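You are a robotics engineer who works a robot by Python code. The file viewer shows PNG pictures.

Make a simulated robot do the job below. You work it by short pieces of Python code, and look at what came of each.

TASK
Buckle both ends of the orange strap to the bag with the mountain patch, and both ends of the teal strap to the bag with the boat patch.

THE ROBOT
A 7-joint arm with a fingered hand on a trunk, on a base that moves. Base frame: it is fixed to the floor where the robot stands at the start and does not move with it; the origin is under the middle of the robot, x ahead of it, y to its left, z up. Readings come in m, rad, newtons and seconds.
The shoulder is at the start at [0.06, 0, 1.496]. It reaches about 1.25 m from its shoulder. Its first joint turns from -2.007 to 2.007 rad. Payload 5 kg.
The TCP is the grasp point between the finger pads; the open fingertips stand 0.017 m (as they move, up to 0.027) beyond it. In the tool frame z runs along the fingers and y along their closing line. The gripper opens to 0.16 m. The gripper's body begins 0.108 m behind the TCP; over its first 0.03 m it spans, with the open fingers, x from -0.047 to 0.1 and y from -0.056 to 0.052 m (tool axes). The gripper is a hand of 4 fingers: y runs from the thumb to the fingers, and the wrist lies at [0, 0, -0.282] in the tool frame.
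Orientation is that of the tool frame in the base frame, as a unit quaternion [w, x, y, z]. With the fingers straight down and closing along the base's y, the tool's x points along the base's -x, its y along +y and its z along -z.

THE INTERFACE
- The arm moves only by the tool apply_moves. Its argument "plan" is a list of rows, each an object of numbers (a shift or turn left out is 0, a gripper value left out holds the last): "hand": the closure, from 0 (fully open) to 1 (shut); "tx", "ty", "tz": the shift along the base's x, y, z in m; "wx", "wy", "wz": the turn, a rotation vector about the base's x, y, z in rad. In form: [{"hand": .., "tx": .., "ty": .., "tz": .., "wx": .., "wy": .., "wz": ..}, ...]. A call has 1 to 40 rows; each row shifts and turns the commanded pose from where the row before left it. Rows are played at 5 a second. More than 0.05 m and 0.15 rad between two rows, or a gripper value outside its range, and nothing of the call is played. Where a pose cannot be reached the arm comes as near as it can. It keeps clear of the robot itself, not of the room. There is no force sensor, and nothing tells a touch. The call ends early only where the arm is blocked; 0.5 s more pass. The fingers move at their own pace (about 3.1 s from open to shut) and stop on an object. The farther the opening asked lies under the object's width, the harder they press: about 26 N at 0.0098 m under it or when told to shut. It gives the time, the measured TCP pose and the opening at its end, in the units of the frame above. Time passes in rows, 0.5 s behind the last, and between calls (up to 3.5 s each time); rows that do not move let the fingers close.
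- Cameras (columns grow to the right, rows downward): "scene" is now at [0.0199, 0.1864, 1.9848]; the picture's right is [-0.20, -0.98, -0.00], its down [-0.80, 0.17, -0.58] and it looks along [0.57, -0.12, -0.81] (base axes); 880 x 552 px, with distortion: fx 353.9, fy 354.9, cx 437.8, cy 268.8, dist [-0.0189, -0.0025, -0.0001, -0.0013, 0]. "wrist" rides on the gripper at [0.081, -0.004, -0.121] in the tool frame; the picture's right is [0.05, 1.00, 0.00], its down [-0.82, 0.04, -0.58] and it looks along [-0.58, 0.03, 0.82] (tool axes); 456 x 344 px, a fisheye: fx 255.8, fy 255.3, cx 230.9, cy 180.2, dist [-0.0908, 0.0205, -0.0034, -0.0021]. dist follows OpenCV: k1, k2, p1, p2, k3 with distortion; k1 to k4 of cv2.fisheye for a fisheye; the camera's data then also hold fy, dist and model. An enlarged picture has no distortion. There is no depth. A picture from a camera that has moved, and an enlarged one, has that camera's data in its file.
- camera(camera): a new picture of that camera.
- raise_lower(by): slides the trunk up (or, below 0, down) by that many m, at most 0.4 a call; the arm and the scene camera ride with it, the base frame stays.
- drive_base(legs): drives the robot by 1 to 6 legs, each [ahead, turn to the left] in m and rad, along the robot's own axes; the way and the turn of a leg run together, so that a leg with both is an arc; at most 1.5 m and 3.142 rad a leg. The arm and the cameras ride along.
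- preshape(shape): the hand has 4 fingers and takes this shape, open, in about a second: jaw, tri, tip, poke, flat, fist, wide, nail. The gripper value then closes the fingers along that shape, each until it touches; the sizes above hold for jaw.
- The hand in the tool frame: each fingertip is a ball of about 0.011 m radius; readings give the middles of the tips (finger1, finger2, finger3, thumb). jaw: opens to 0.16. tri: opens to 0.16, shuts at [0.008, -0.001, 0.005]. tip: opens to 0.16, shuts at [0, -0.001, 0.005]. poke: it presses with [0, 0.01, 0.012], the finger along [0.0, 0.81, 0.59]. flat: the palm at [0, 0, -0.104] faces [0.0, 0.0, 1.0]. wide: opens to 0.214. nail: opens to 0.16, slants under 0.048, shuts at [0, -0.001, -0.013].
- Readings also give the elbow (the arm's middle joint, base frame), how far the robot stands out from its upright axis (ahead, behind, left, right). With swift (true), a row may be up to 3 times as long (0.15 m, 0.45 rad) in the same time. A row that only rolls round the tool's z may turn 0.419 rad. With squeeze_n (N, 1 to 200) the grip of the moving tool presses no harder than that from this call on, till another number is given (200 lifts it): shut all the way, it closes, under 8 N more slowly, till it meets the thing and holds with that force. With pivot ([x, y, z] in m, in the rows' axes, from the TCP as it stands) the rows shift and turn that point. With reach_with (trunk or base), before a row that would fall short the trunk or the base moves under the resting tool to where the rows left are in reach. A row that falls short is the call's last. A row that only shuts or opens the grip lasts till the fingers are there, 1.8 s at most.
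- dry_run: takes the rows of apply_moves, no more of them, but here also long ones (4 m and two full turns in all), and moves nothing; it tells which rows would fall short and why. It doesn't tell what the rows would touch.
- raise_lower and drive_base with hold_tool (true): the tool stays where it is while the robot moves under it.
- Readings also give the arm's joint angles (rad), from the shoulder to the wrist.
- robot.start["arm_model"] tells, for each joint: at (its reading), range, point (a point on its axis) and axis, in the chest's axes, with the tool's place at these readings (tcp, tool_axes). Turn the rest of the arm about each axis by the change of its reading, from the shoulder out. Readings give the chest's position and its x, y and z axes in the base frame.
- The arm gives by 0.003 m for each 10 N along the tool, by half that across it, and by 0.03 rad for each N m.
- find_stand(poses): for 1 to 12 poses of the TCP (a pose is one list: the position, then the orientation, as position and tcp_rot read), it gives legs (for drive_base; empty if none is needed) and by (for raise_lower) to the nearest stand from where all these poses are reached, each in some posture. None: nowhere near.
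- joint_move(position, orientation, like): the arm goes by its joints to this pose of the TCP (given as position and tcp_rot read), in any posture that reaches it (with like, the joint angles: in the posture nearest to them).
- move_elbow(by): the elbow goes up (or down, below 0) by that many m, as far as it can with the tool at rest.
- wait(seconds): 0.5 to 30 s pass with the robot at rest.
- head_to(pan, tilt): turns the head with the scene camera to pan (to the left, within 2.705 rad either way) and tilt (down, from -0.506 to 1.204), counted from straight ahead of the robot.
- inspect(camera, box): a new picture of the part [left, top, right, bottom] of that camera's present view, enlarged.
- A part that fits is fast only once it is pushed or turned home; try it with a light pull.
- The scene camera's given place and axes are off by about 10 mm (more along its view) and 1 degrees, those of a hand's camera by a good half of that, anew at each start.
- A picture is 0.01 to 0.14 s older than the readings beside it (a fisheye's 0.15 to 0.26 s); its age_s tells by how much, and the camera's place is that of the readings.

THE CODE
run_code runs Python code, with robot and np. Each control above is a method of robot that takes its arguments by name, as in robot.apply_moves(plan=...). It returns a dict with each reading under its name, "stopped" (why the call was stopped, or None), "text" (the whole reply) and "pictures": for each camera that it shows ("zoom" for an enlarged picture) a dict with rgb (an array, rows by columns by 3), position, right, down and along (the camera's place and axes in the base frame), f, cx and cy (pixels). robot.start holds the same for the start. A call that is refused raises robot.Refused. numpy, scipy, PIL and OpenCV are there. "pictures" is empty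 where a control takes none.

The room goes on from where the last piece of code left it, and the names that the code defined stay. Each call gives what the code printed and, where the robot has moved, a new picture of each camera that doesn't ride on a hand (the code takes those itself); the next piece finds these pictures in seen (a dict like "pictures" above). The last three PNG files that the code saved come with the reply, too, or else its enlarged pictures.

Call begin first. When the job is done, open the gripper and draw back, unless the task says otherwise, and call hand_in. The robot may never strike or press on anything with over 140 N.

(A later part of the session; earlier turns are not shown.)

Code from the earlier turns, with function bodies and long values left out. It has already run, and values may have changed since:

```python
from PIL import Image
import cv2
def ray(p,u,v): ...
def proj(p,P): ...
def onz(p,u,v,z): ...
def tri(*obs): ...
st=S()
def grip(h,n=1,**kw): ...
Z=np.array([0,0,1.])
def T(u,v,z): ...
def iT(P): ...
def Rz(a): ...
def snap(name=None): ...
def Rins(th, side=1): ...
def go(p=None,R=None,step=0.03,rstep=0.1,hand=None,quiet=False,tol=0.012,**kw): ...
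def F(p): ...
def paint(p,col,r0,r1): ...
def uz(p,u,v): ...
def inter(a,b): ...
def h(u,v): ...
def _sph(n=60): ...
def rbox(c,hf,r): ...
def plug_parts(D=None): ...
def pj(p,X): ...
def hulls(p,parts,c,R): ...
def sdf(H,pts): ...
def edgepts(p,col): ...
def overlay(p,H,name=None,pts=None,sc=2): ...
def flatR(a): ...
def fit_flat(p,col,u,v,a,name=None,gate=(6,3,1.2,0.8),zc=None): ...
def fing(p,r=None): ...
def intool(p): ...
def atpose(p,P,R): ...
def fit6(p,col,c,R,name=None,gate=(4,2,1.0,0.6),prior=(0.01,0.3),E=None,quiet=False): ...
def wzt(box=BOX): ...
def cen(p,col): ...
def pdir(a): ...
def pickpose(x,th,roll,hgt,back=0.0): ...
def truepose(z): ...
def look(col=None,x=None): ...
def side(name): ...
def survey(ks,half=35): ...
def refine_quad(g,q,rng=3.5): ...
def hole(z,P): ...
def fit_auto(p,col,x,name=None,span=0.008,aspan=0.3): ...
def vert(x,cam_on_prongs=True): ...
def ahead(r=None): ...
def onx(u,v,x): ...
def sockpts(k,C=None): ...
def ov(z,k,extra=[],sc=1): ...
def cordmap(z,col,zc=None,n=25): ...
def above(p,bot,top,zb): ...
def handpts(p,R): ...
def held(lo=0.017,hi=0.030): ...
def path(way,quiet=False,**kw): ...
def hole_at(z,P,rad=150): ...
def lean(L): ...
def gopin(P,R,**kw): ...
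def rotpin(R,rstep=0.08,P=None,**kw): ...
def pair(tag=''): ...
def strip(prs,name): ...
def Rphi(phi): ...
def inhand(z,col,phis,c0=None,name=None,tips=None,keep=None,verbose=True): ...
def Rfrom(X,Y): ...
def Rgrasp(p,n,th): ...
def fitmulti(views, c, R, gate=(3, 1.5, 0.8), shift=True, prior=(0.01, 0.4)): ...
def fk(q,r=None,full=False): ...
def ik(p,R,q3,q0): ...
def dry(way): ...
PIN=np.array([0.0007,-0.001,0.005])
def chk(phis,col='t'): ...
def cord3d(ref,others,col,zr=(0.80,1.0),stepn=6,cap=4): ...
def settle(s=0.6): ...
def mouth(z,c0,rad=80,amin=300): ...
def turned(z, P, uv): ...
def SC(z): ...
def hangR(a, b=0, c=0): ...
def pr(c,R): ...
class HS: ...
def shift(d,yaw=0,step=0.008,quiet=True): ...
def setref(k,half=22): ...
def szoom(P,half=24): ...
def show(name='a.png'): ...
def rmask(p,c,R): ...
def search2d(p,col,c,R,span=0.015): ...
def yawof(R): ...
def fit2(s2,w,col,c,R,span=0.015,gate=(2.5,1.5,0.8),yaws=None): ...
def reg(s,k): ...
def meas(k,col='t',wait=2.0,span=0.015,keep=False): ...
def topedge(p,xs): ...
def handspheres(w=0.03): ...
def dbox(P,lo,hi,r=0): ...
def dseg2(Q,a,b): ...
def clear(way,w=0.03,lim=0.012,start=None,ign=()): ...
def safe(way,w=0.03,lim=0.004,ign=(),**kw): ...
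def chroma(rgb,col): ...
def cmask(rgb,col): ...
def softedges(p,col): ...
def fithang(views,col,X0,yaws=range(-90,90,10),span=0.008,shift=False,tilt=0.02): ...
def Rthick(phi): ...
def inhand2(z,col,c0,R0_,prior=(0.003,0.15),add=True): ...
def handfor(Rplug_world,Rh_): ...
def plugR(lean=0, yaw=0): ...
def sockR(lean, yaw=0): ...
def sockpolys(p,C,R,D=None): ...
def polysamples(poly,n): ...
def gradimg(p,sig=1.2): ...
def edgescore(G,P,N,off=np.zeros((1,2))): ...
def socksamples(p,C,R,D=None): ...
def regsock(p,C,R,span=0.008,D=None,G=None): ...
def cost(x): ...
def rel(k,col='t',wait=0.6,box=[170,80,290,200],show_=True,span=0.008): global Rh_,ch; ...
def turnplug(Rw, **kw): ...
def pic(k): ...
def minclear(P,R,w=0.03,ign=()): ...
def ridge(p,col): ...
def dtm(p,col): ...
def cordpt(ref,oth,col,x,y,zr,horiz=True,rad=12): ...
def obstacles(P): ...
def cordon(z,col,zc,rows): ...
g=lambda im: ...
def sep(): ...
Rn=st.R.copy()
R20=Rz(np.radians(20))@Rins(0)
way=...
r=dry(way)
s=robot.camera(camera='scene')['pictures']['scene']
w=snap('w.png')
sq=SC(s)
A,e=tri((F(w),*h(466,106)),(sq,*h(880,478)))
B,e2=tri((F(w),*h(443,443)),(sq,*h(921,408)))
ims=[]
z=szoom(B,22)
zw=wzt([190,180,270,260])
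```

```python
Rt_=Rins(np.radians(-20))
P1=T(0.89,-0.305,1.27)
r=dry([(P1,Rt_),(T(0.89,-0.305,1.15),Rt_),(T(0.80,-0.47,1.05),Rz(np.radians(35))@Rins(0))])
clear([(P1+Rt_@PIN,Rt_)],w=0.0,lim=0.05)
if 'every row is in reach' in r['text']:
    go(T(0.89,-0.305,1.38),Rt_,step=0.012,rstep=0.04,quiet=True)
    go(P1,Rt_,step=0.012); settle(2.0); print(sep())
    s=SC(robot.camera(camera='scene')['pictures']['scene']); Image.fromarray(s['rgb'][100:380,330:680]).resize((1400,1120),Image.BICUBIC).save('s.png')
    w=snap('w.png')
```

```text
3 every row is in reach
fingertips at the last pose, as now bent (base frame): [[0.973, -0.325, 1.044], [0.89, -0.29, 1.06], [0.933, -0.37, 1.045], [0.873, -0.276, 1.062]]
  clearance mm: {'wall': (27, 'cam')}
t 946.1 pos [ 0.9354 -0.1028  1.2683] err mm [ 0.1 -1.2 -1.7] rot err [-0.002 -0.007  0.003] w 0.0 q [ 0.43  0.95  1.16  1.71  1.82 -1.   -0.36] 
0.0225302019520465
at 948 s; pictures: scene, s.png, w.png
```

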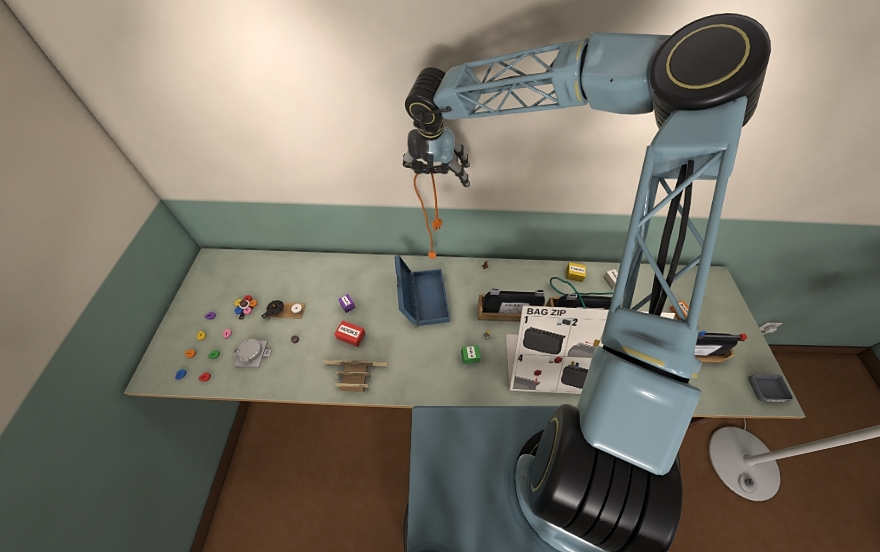

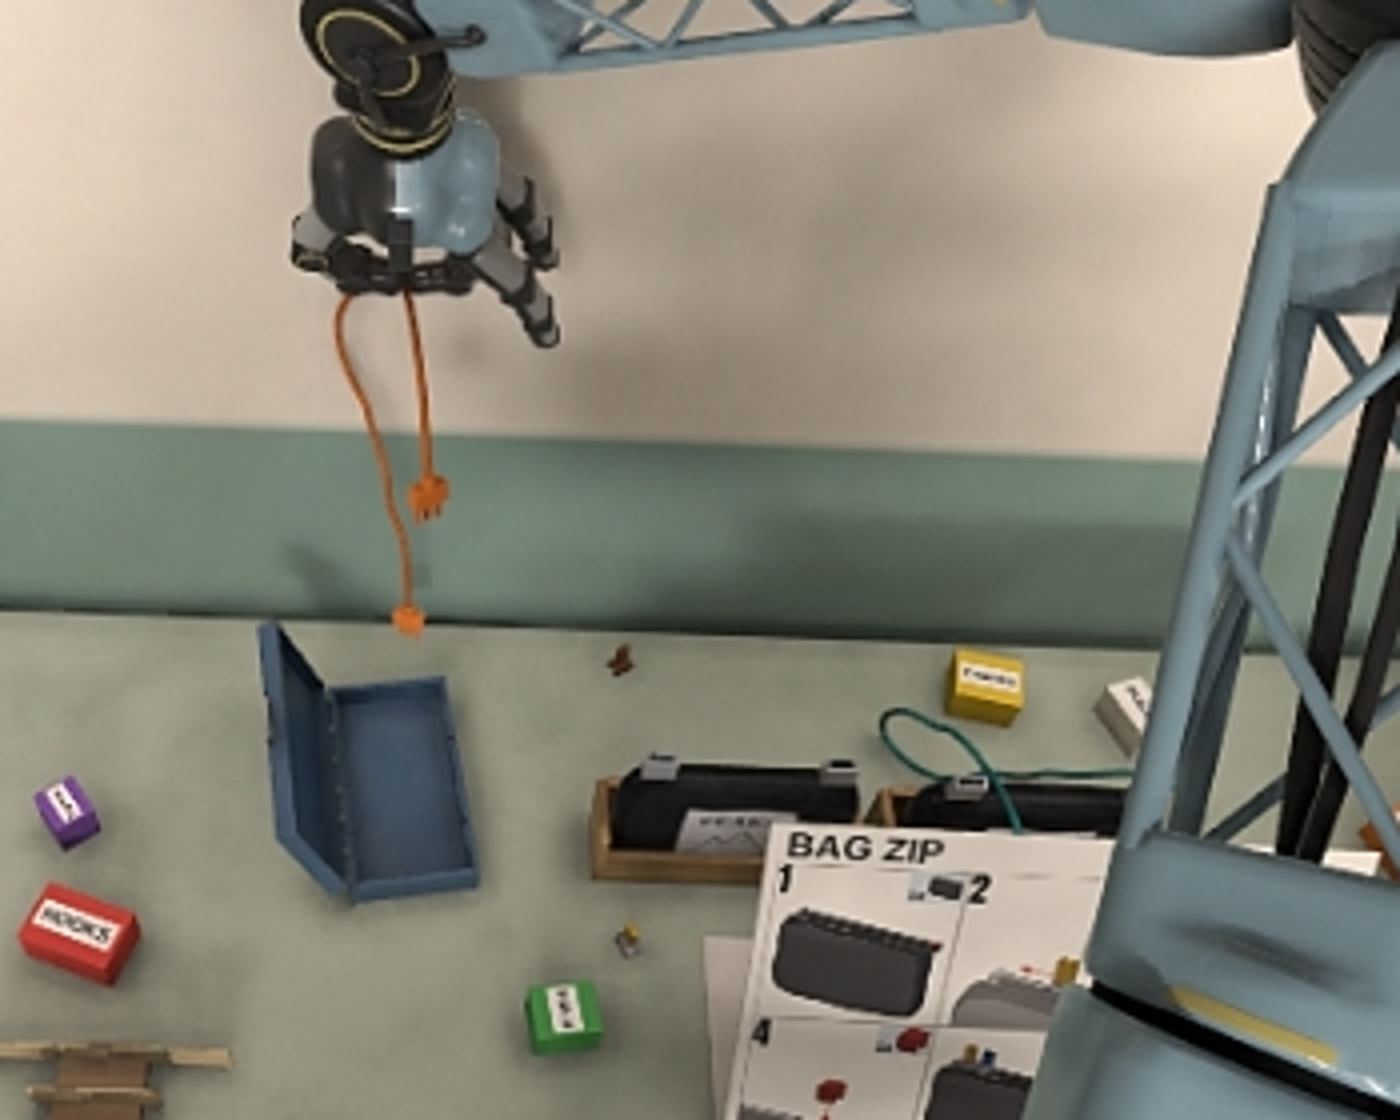

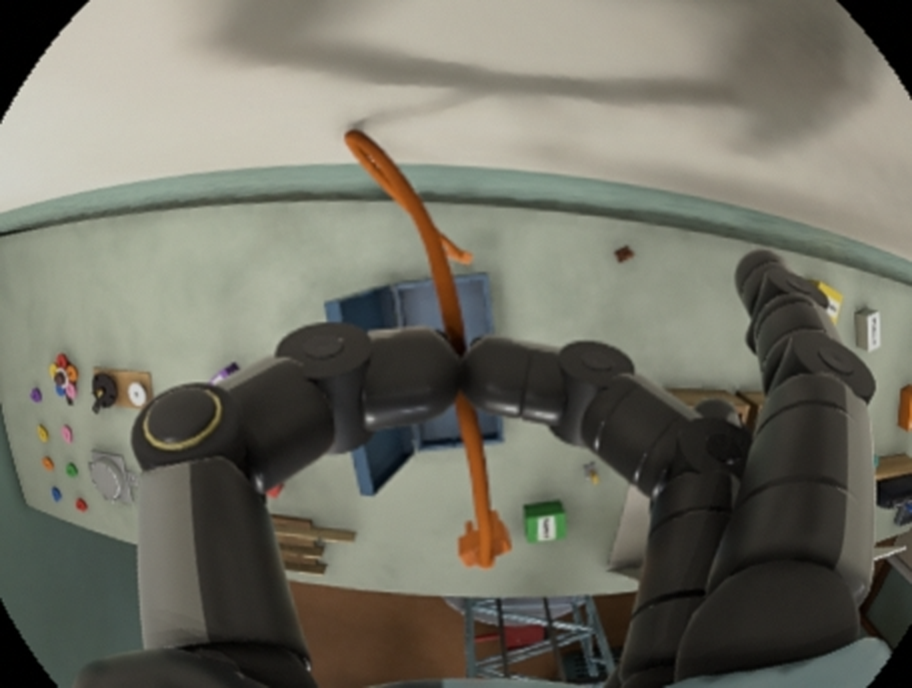

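```python
A,e=tri((F(w),*h(462,258)),(s,330+408/4-.4,100+620/4-.4)); print(iT(A),e)
zA=iT(A)
if zA[0]>0.895:
    go(st.p-Z*(zA[2]-0.815),step=0.008); settle(0.8)
def look(box=(330,150,680,400),k=4):
    global s,w
    s=SC(robot.camera(camera='scene')['pictures']['scene']); a=s['rgb'][box[1]:box[3],box[0]:box[2]]
    Image.fromarray(a).resize((a.shape[1]*k,a.shape[0]*k),Image.BICUBIC).save('s.png'); w=snap('w.png'); print('sep %.4f'%sep(),'tcp',iT(st.p))
look()
```

```text
[ 0.896  -0.3069  0.8916] [0.0032, 0.0032]
t 950.6 pos [ 0.9341 -0.1037  1.1924] err mm [-1.2 -2.1 -1. ] rot err [-0.002 -0.007  0.003] w 0.0 q [ 0.39  1.02  1.07  1.74  1.71 -0.93 -0.27] 
sep 0.0225 tcp [ 0.89   -0.305   1.1934]
at 951 s; pictures: scene, s.png, w.png
```

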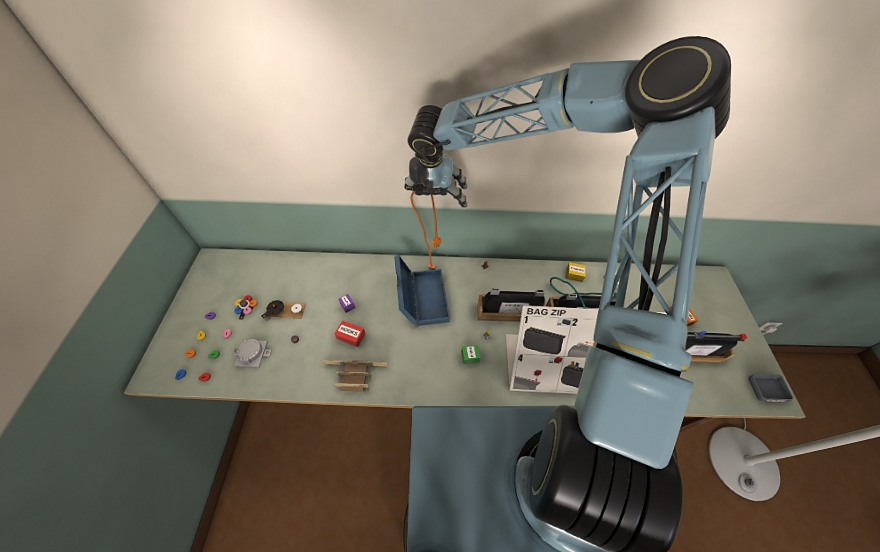

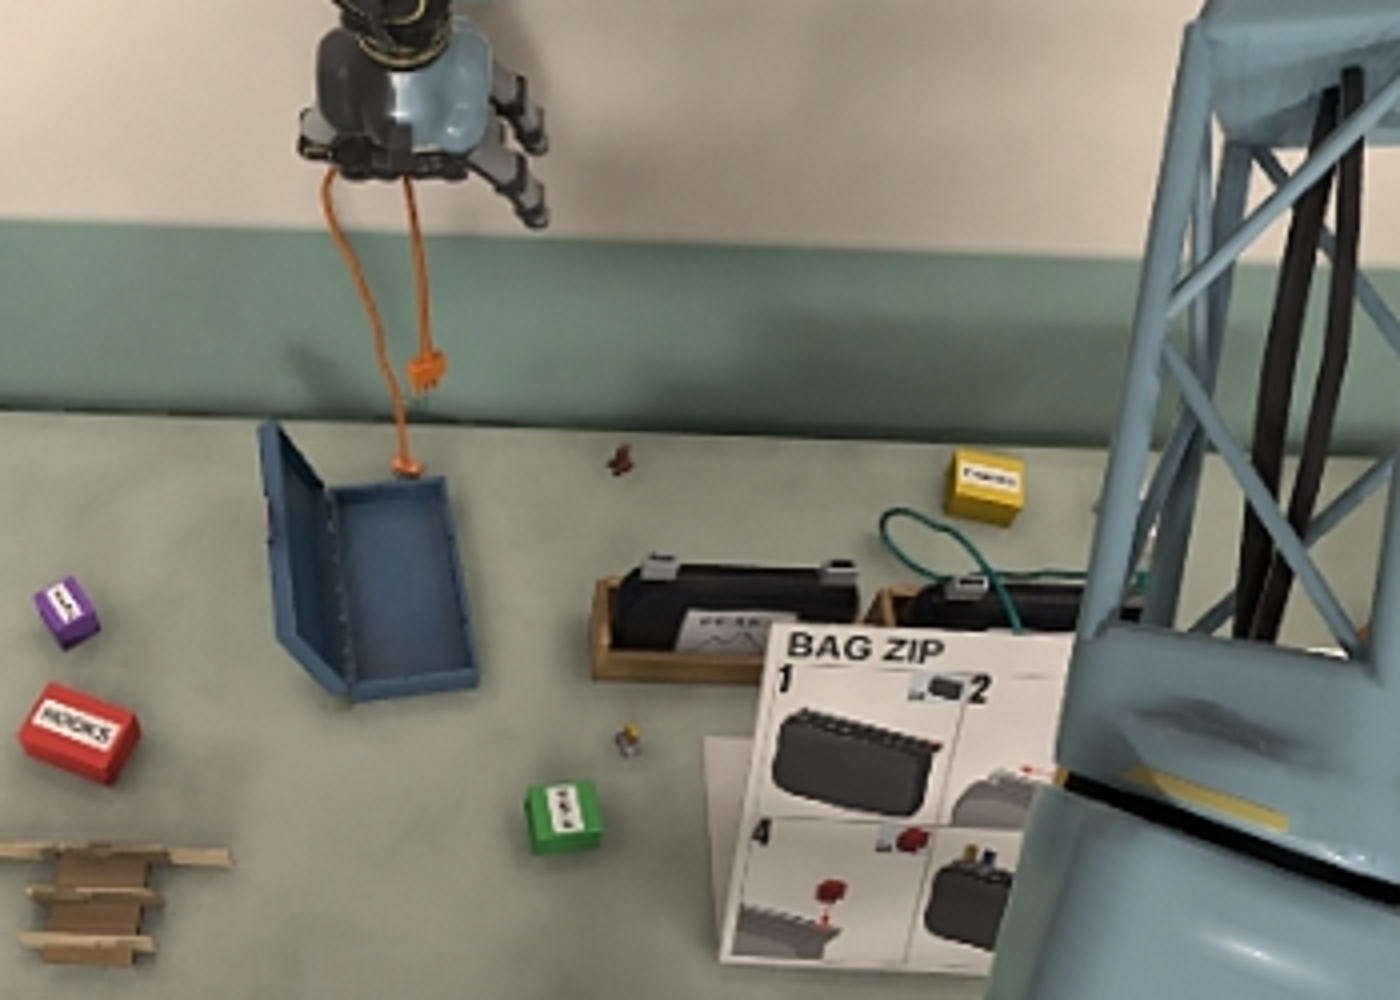

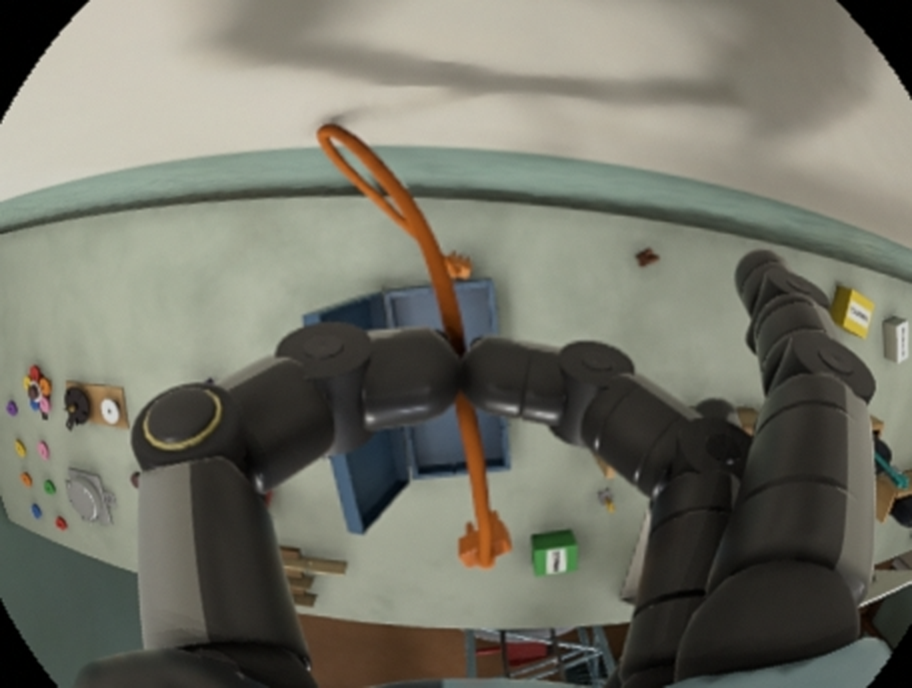

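```python
Ry=lambda yaw,th=0: Rz(np.radians(yaw))@Rins(np.radians(th))
way=[(T(0.865,-0.355,1.15),Ry(10,-15)),(T(0.825,-0.43,1.11),Ry(30,0)),(T(0.785,-0.485,1.07),Ry(38,12))]
r=dry(way); m=clear([(p+R@PIN,R) for p,R in way],w=0.0,lim=0.05)
if 'every row is in reach' in r['text'] and m>0.012:
    for p,R in way: go(p,R,step=0.012,rstep=0.05,quiet=True)
    settle(1.0); look()
```

```text
3 every row is in reach
fingertips at the last pose, as now bent (base frame): [[0.963, -0.34, 1.057], [0.881, -0.306, 1.079], [0.927, -0.386, 1.071], [0.864, -0.292, 1.081]]
  clearance mm: {'wall': (27, 'cam')}
sep 0.0225 tcp [ 0.785 -0.485  1.07 ]
at 958 s; pictures: scene, s.png, w.png
```

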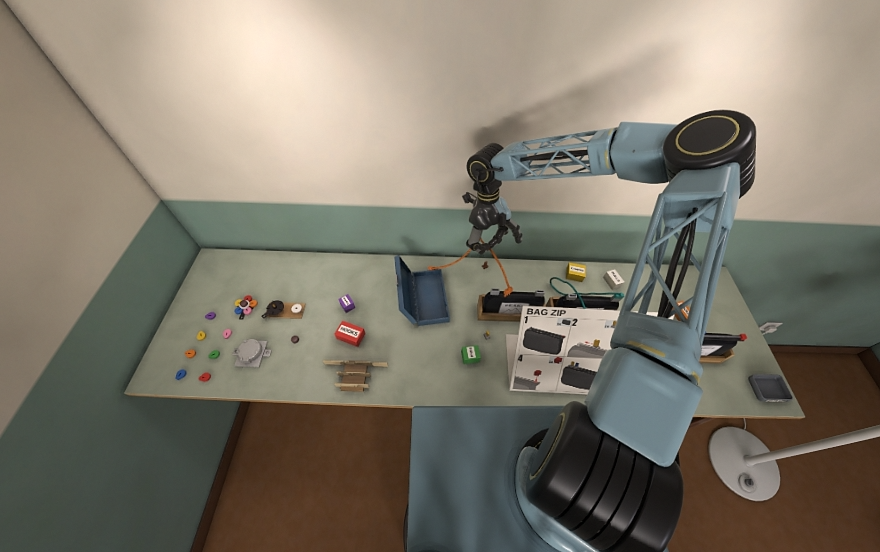

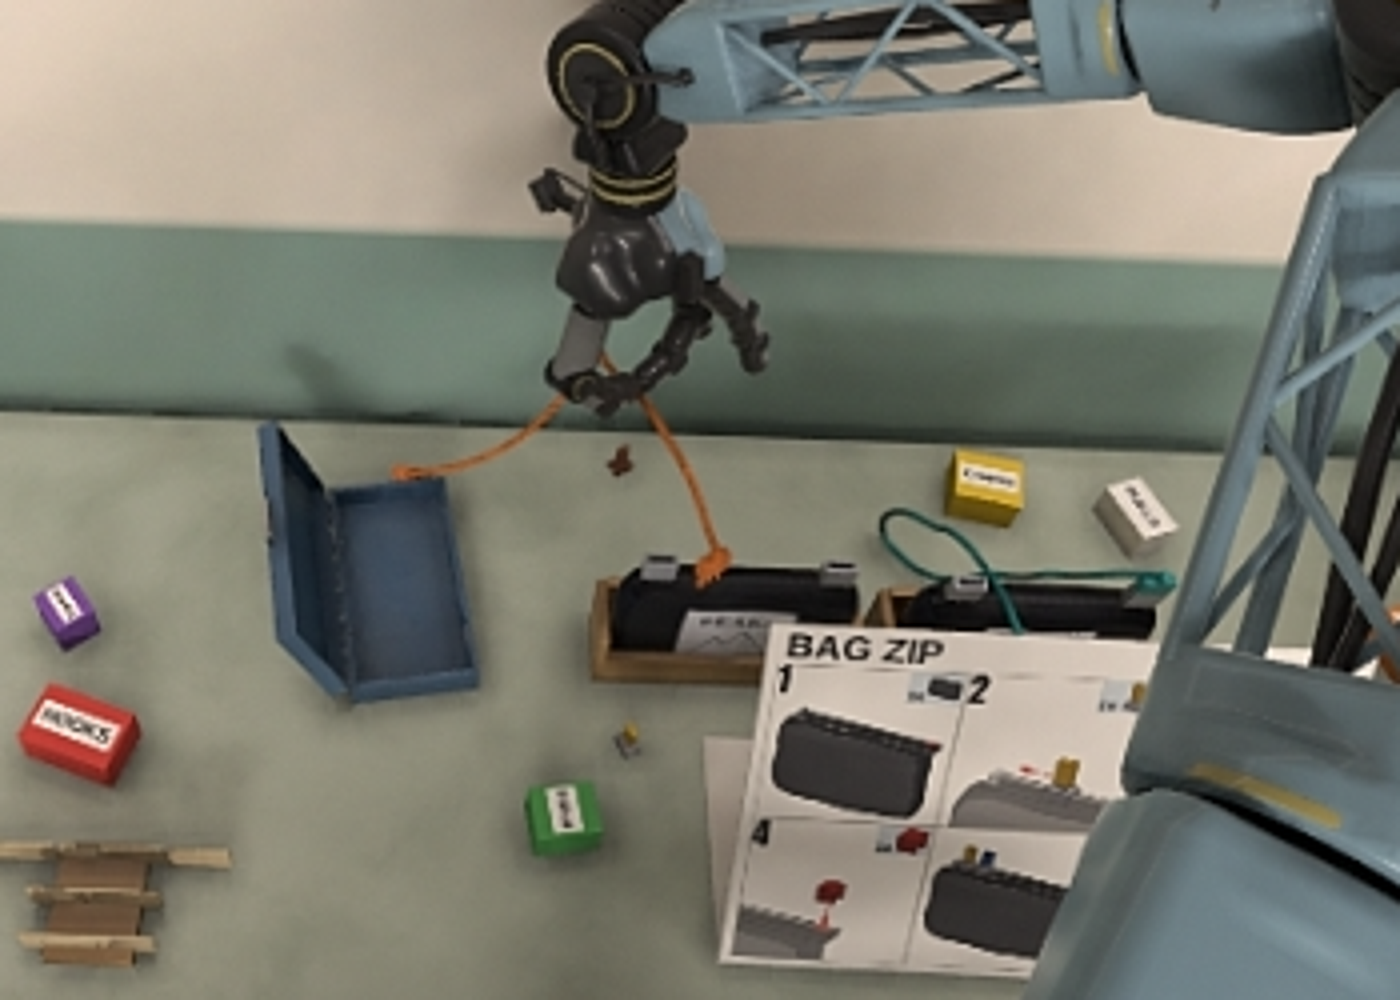

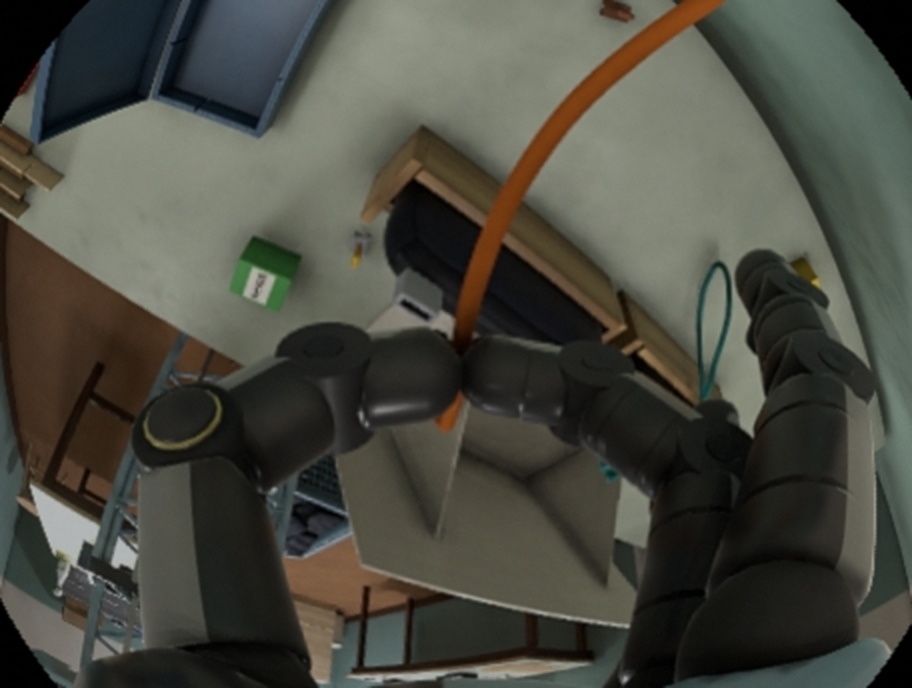

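```python
way=[(T(0.745,-0.52,1.055),Ry(40,12)),(T(0.728,-0.535,1.0),Ry(40,8))]
r=dry(way); m=clear([(p+R@PIN,R) for p,R in way],w=0.0,lim=0.05)
if 'every row is in reach' in r['text'] and m>0.012:
    for p,R in way: go(p,R,step=0.01,rstep=0.05,quiet=True)
    settle(1.0); look(box=(380,200,640,380),k=5)
```

```text
2 every row is in reach
fingertips at the last pose, as now bent (base frame): [[0.92, -0.397, 0.99], [0.836, -0.367, 1.01], [0.885, -0.444, 0.999], [0.819, -0.354, 1.012]]
  clearance mm: {'mount': (38, 'thumbnail'), 'S1': (17, 'thumbnail')}
sep 0.0225 tcp [ 0.728 -0.535  1.   ]
at 963 s; pictures: scene, s.png, w.png
```

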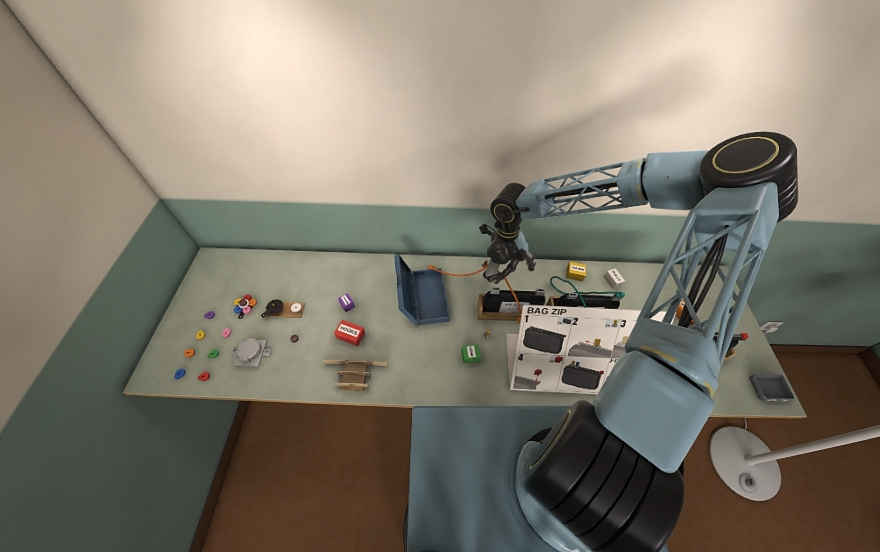

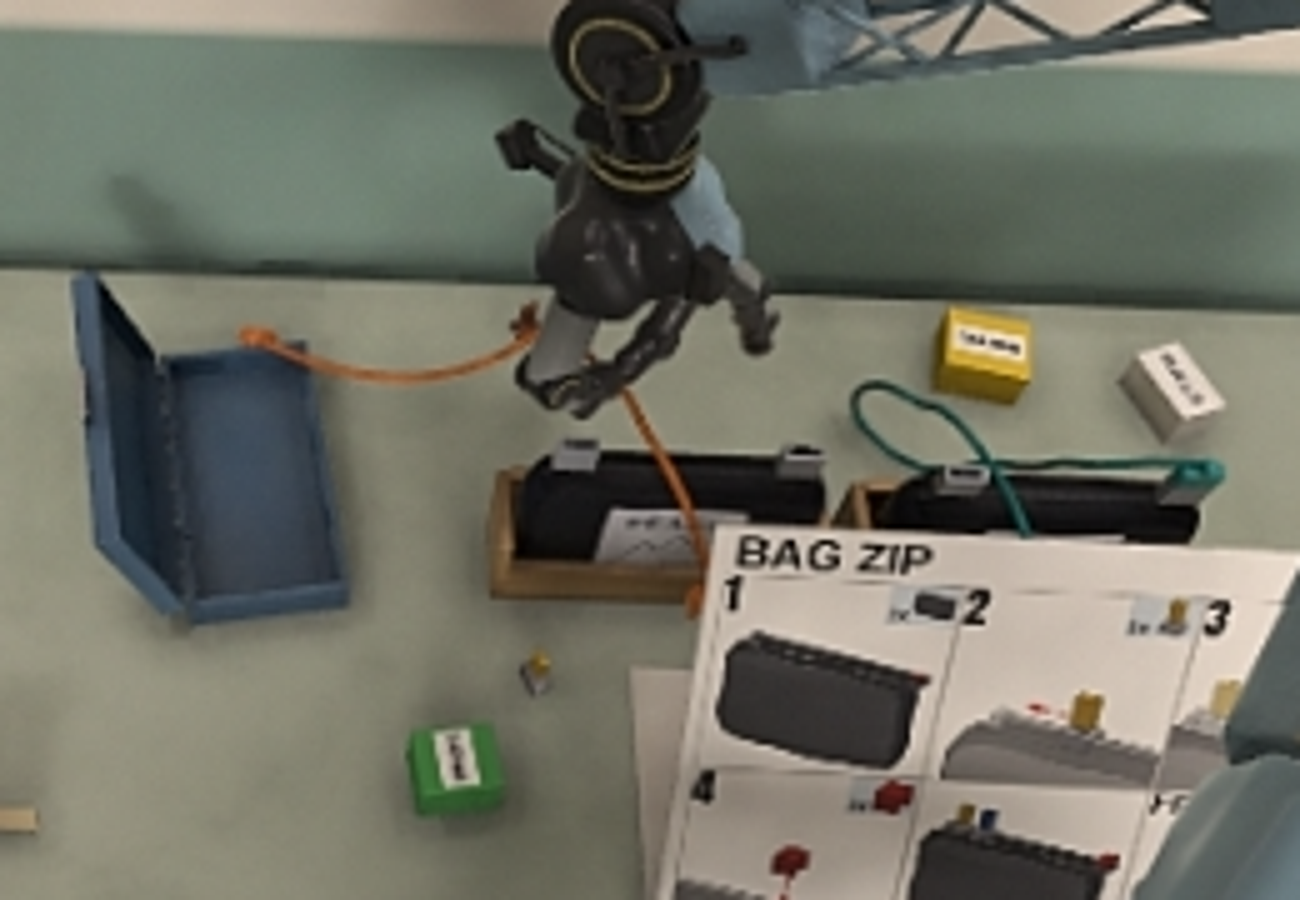

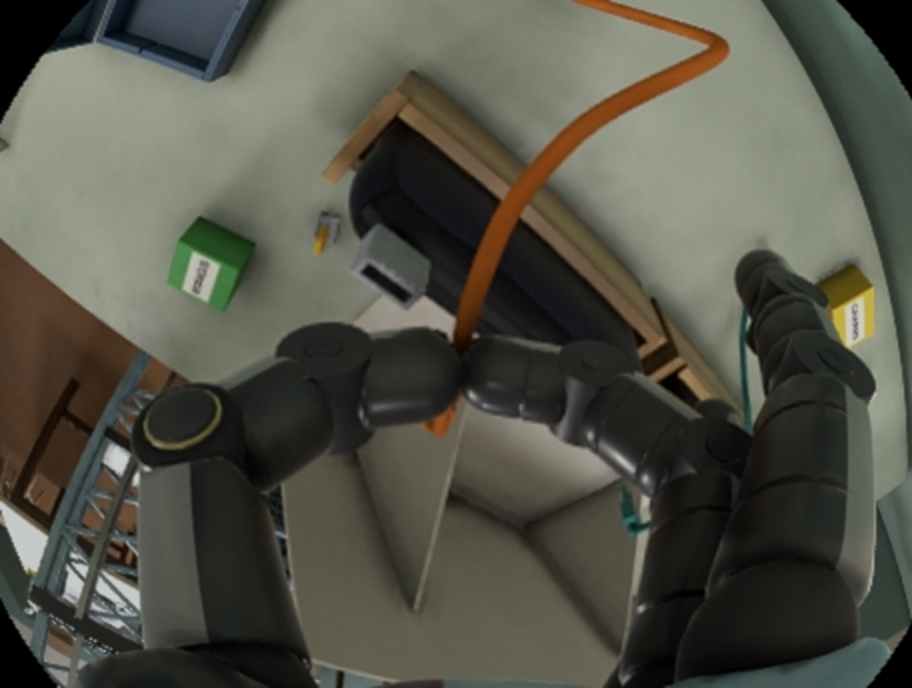

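```python
B,e=tri((F(w),*h(437,420)),(s,380+700/5-.4,200+600/5-.4)); print(iT(B),e)
w['cam']='wrist'; s['cam']='scene'
o,d=ray(F(w),*h(720,48))
for t in (0.15,0.18,0.2,0.22,0.25): print(t,iT(o+t*d),(proj(s,o+t*d)[0]-[380,200])*5)
ims=[]; zw=wzt([180,170,260,250]); ims.append(cv2.resize(zw['rgb'],(600,600))); z=szoom(B,24); ims.append(cv2.resize(z['rgb'],(960,600))); show()
```

```text
[ 0.6268 -0.5958  0.9182] [0.0068, 0.0068]
0.15 [ 0.841  -0.5198  0.9719] [575.8058 267.7042]
0.18 [ 0.8498 -0.5305  0.9453] [584.8862 282.1643]
0.2 [ 0.8556 -0.5376  0.9275] [590.7205 291.4566]
0.22 [ 0.8615 -0.5447  0.9098] [596.3883 300.4845]
0.25 [ 0.8703 -0.5554  0.8832] [604.5927 313.5547]
at 963 s; pictures: a.png
```

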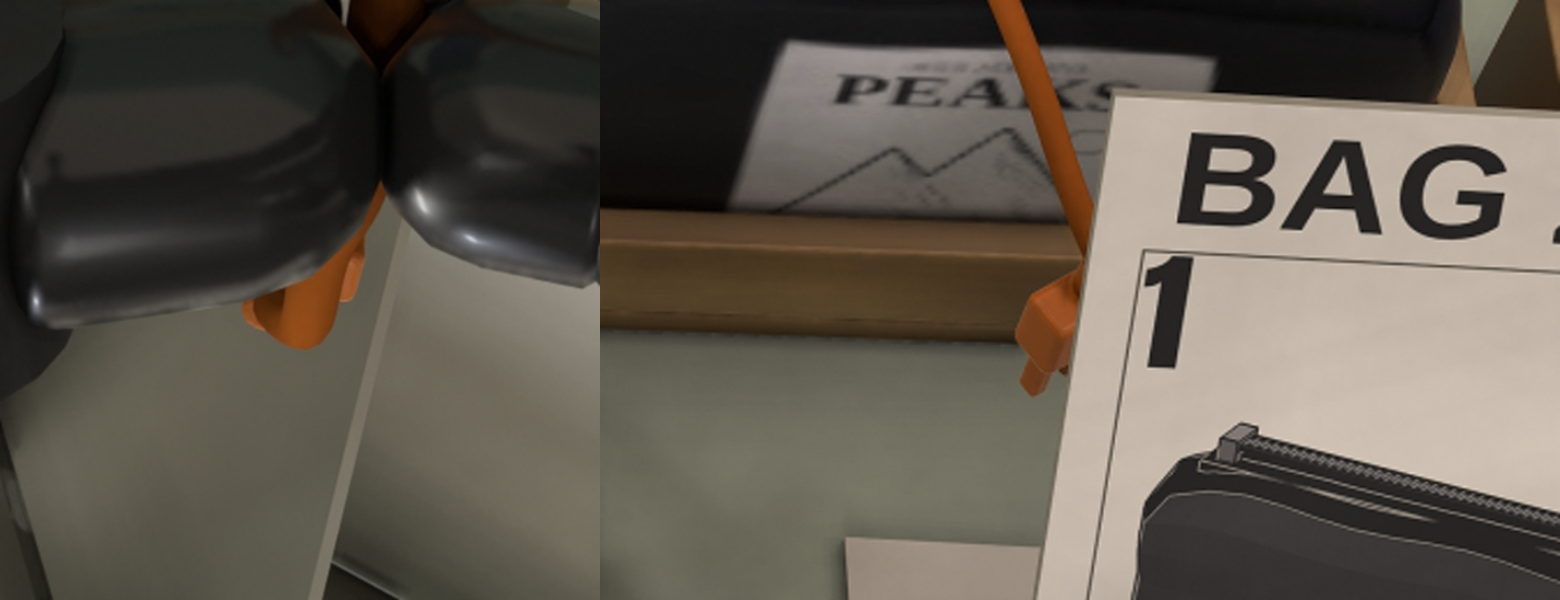

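```python
way=[(T(0.742,-0.546,0.985),Ry(38,12)),(T(0.742,-0.547,0.962),Ry(38,15))]
r=dry(way); m=clear([(p+R@(PIN-np.array([0,0,0.017])),R) for p,R in way],w=0.016,lim=0.03)
if 'every row is in reach' in r['text'] and m>0.004:
    for p,R in way: go(p,R,step=0.006,rstep=0.04,quiet=True)
    settle(1.0); look(box=(420,220,600,345),k=7)
```

```text
2 every row is in reach
fingertips at the last pose, as now bent (base frame): [[0.935, -0.41, 0.948], [0.853, -0.376, 0.972], [0.899, -0.455, 0.965], [0.837, -0.361, 0.974]]
  clearance mm: {'mount': (20, 'thumbnail'), 'S1': (10, 'thumbtip')}
sep 0.0225 tcp [ 0.742 -0.547  0.962]
at 966 s; pictures: scene, s.png, w.png
```

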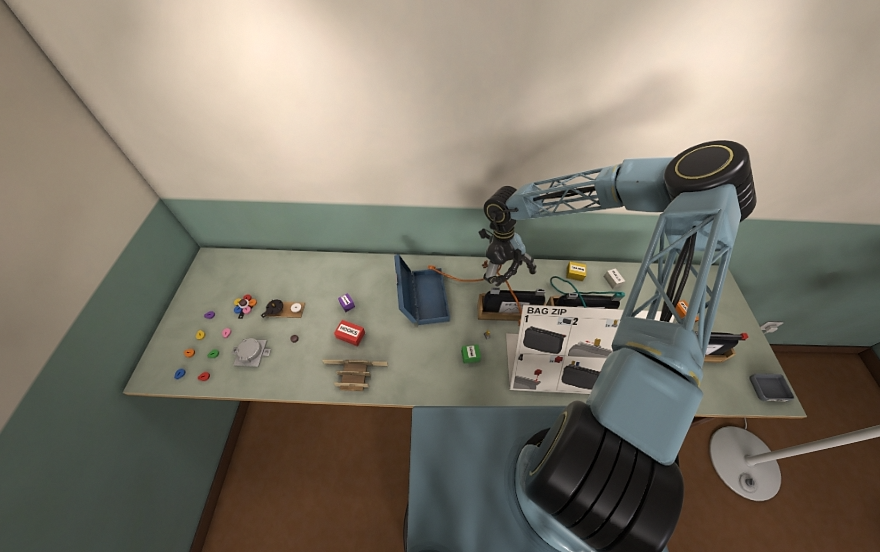

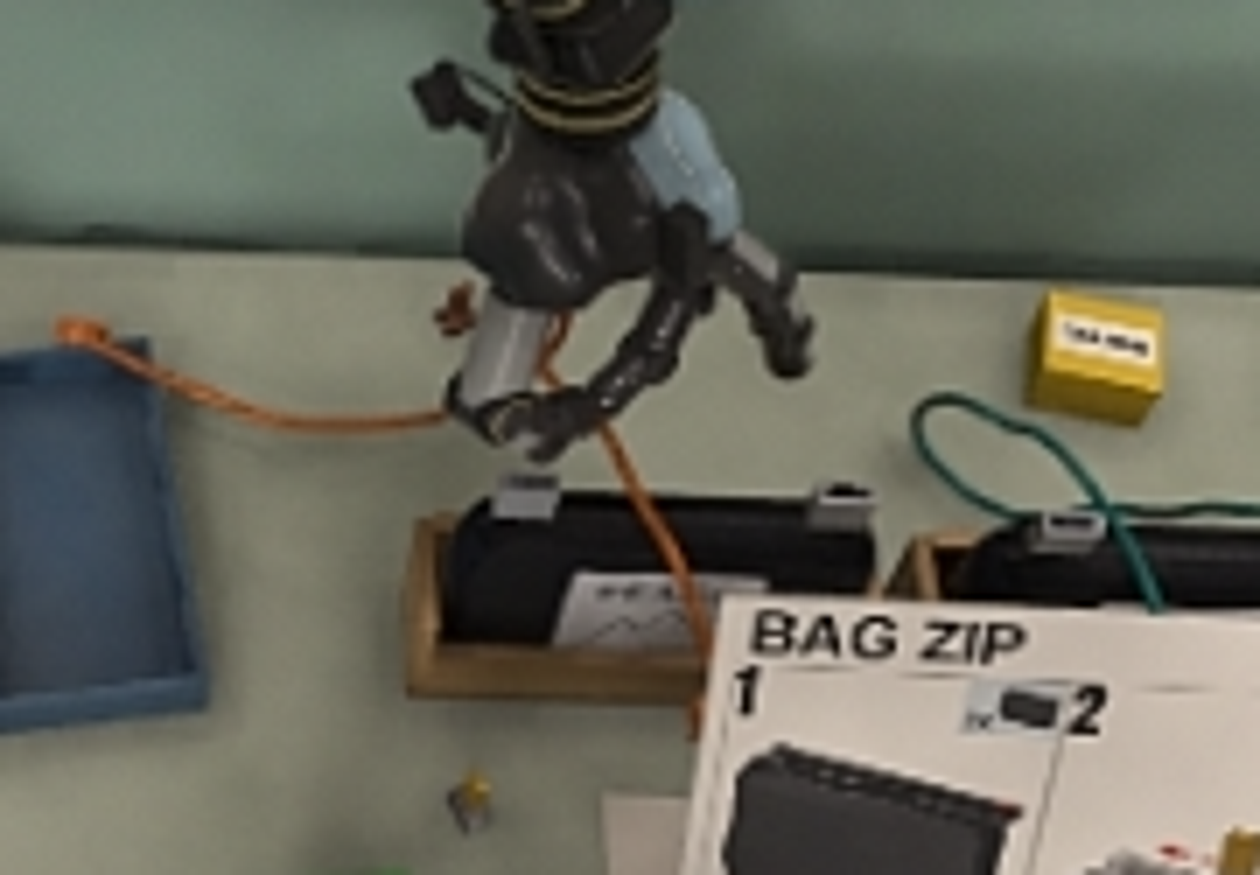

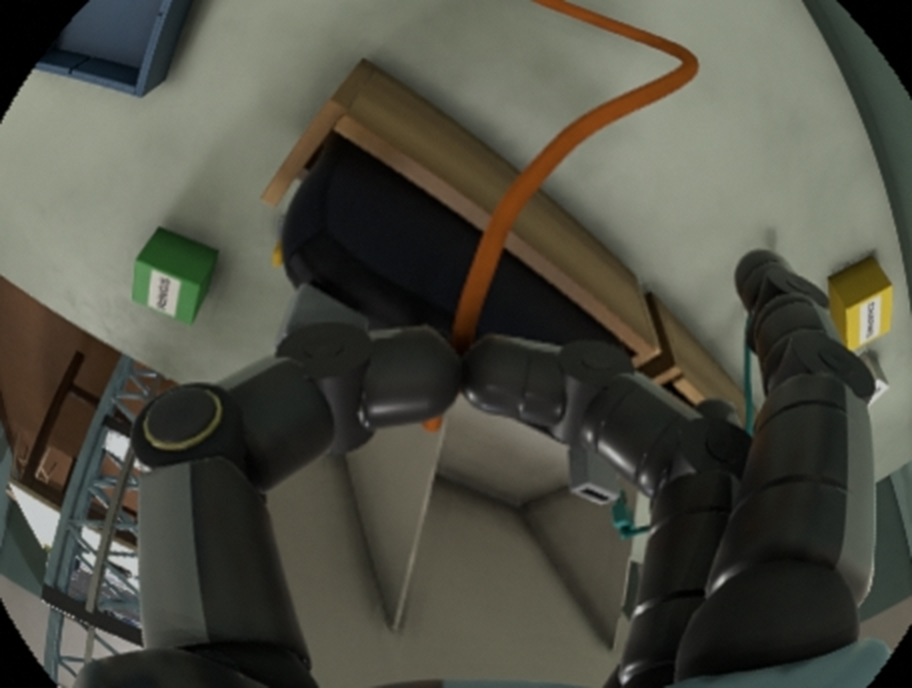

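```python
grip(0.96,3); look(box=(420,220,600,345),k=7); a=np.array(Image.open('s.png'))
grip(0.88,4); settle(1.0); look(box=(420,220,600,345),k=7); Image.fromarray(np.vstack([a[150:800],np.array(Image.open('s.png'))[150:800]])).save('s.png')
```

```text
grip 0.96 w 0.0061 tips [[0.0304, 0.1246, -0.0151], [0.0002, 0.0138, -0.0121], [-0.0298, 0.1234, -0.0149], [-0.0009, -0.0158, -0.0145]] None
sep 0.0297 tcp [ 0.742 -0.547  0.962]
grip 0.88 w 0.0172 tips [[0.0304, 0.1246, -0.0151], [-0.0002, 0.0198, -0.0109], [-0.0298, 0.1234, -0.0149], [-0.0006, -0.0222, -0.0143]] None
sep 0.0421 tcp [ 0.742 -0.547  0.962]
at 971 s; pictures: scene, w.png, s.png
```

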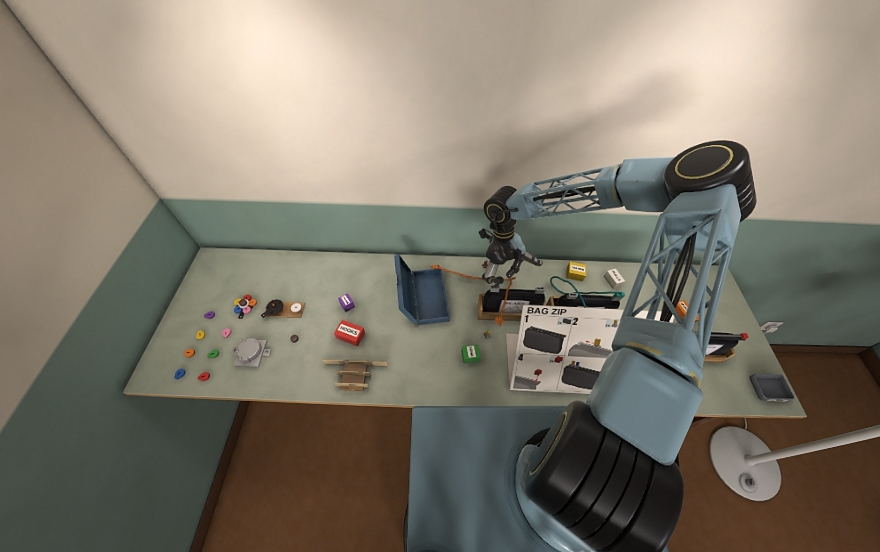

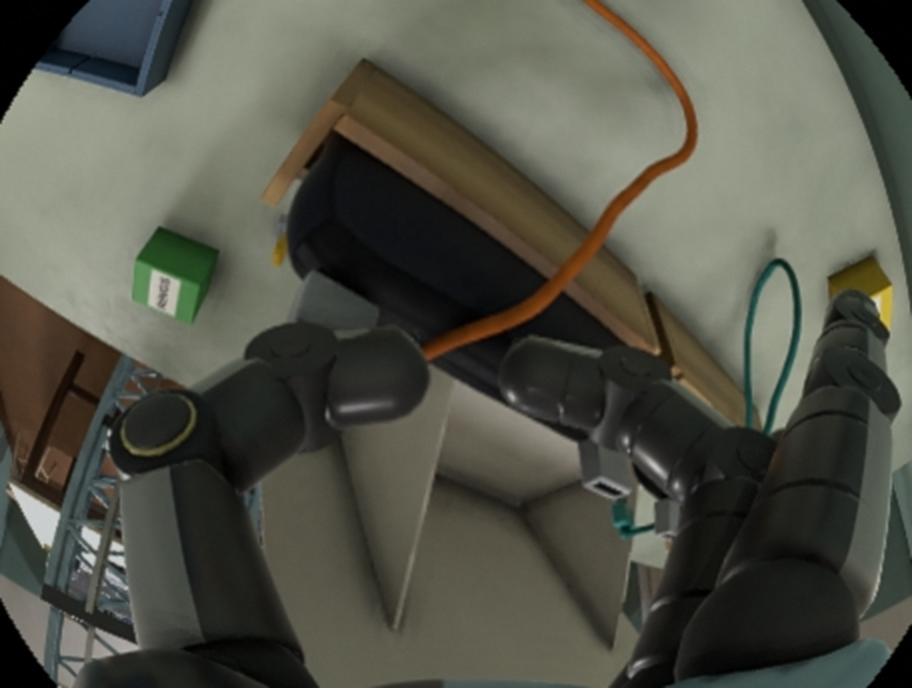

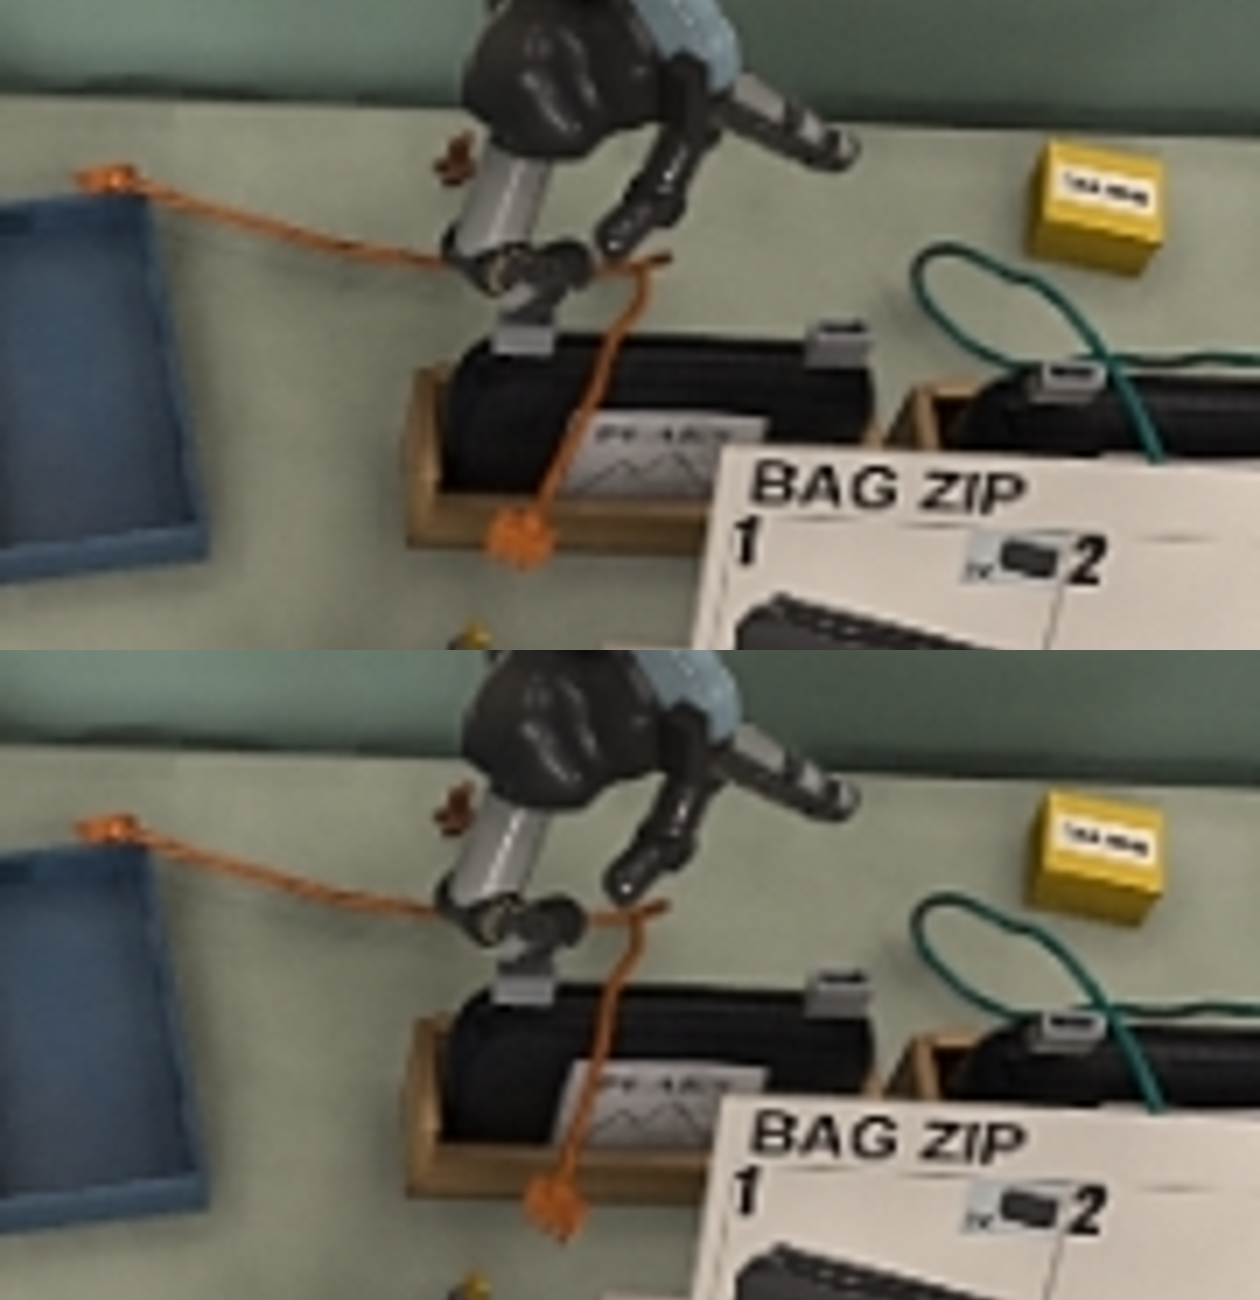

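```python
go(st.p+0.03*Z,step=0.008,quiet=True); go(T(0.74,-0.53,1.08),Ry(20,0),step=0.02,quiet=True)
r=robot.preshape(shape='tip'); st.last=r; print(r['fingertips']); grip(0.7,3,squeeze_n=10)
go(T(0.69,-0.52,1.08),Ry(0,0),step=0.02); settle(1.0); look(box=(420,220,600,345),k=7)
```

```text
[[0.0304, 0.1246, -0.0151], [0.0009, 0.0883, 0.0071], [-0.0301, 0.1239, -0.0139], [-0.0009, -0.0896, 0.0043]]
grip 0.7 w 0.0487 tips [[0.0304, 0.1246, -0.0151], [-0.0003, 0.0343, 0.0065], [-0.0296, 0.1199, -0.0115], [0.0003, -0.037, 0.0034]] None
t 978.8 pos [ 0.788  -0.3578  1.0796] err mm [ 0.4 -2.5 -0.4] rot err [ 0.005 -0.008  0.   ] w 0.0487 q [ 0.82  1.04  1.04  2.12  1.83 -0.88 -0.48] 
sep 0.0714 tcp [ 0.69 -0.52  1.08]
at 980 s; pictures: scene, s.png, w.png
```

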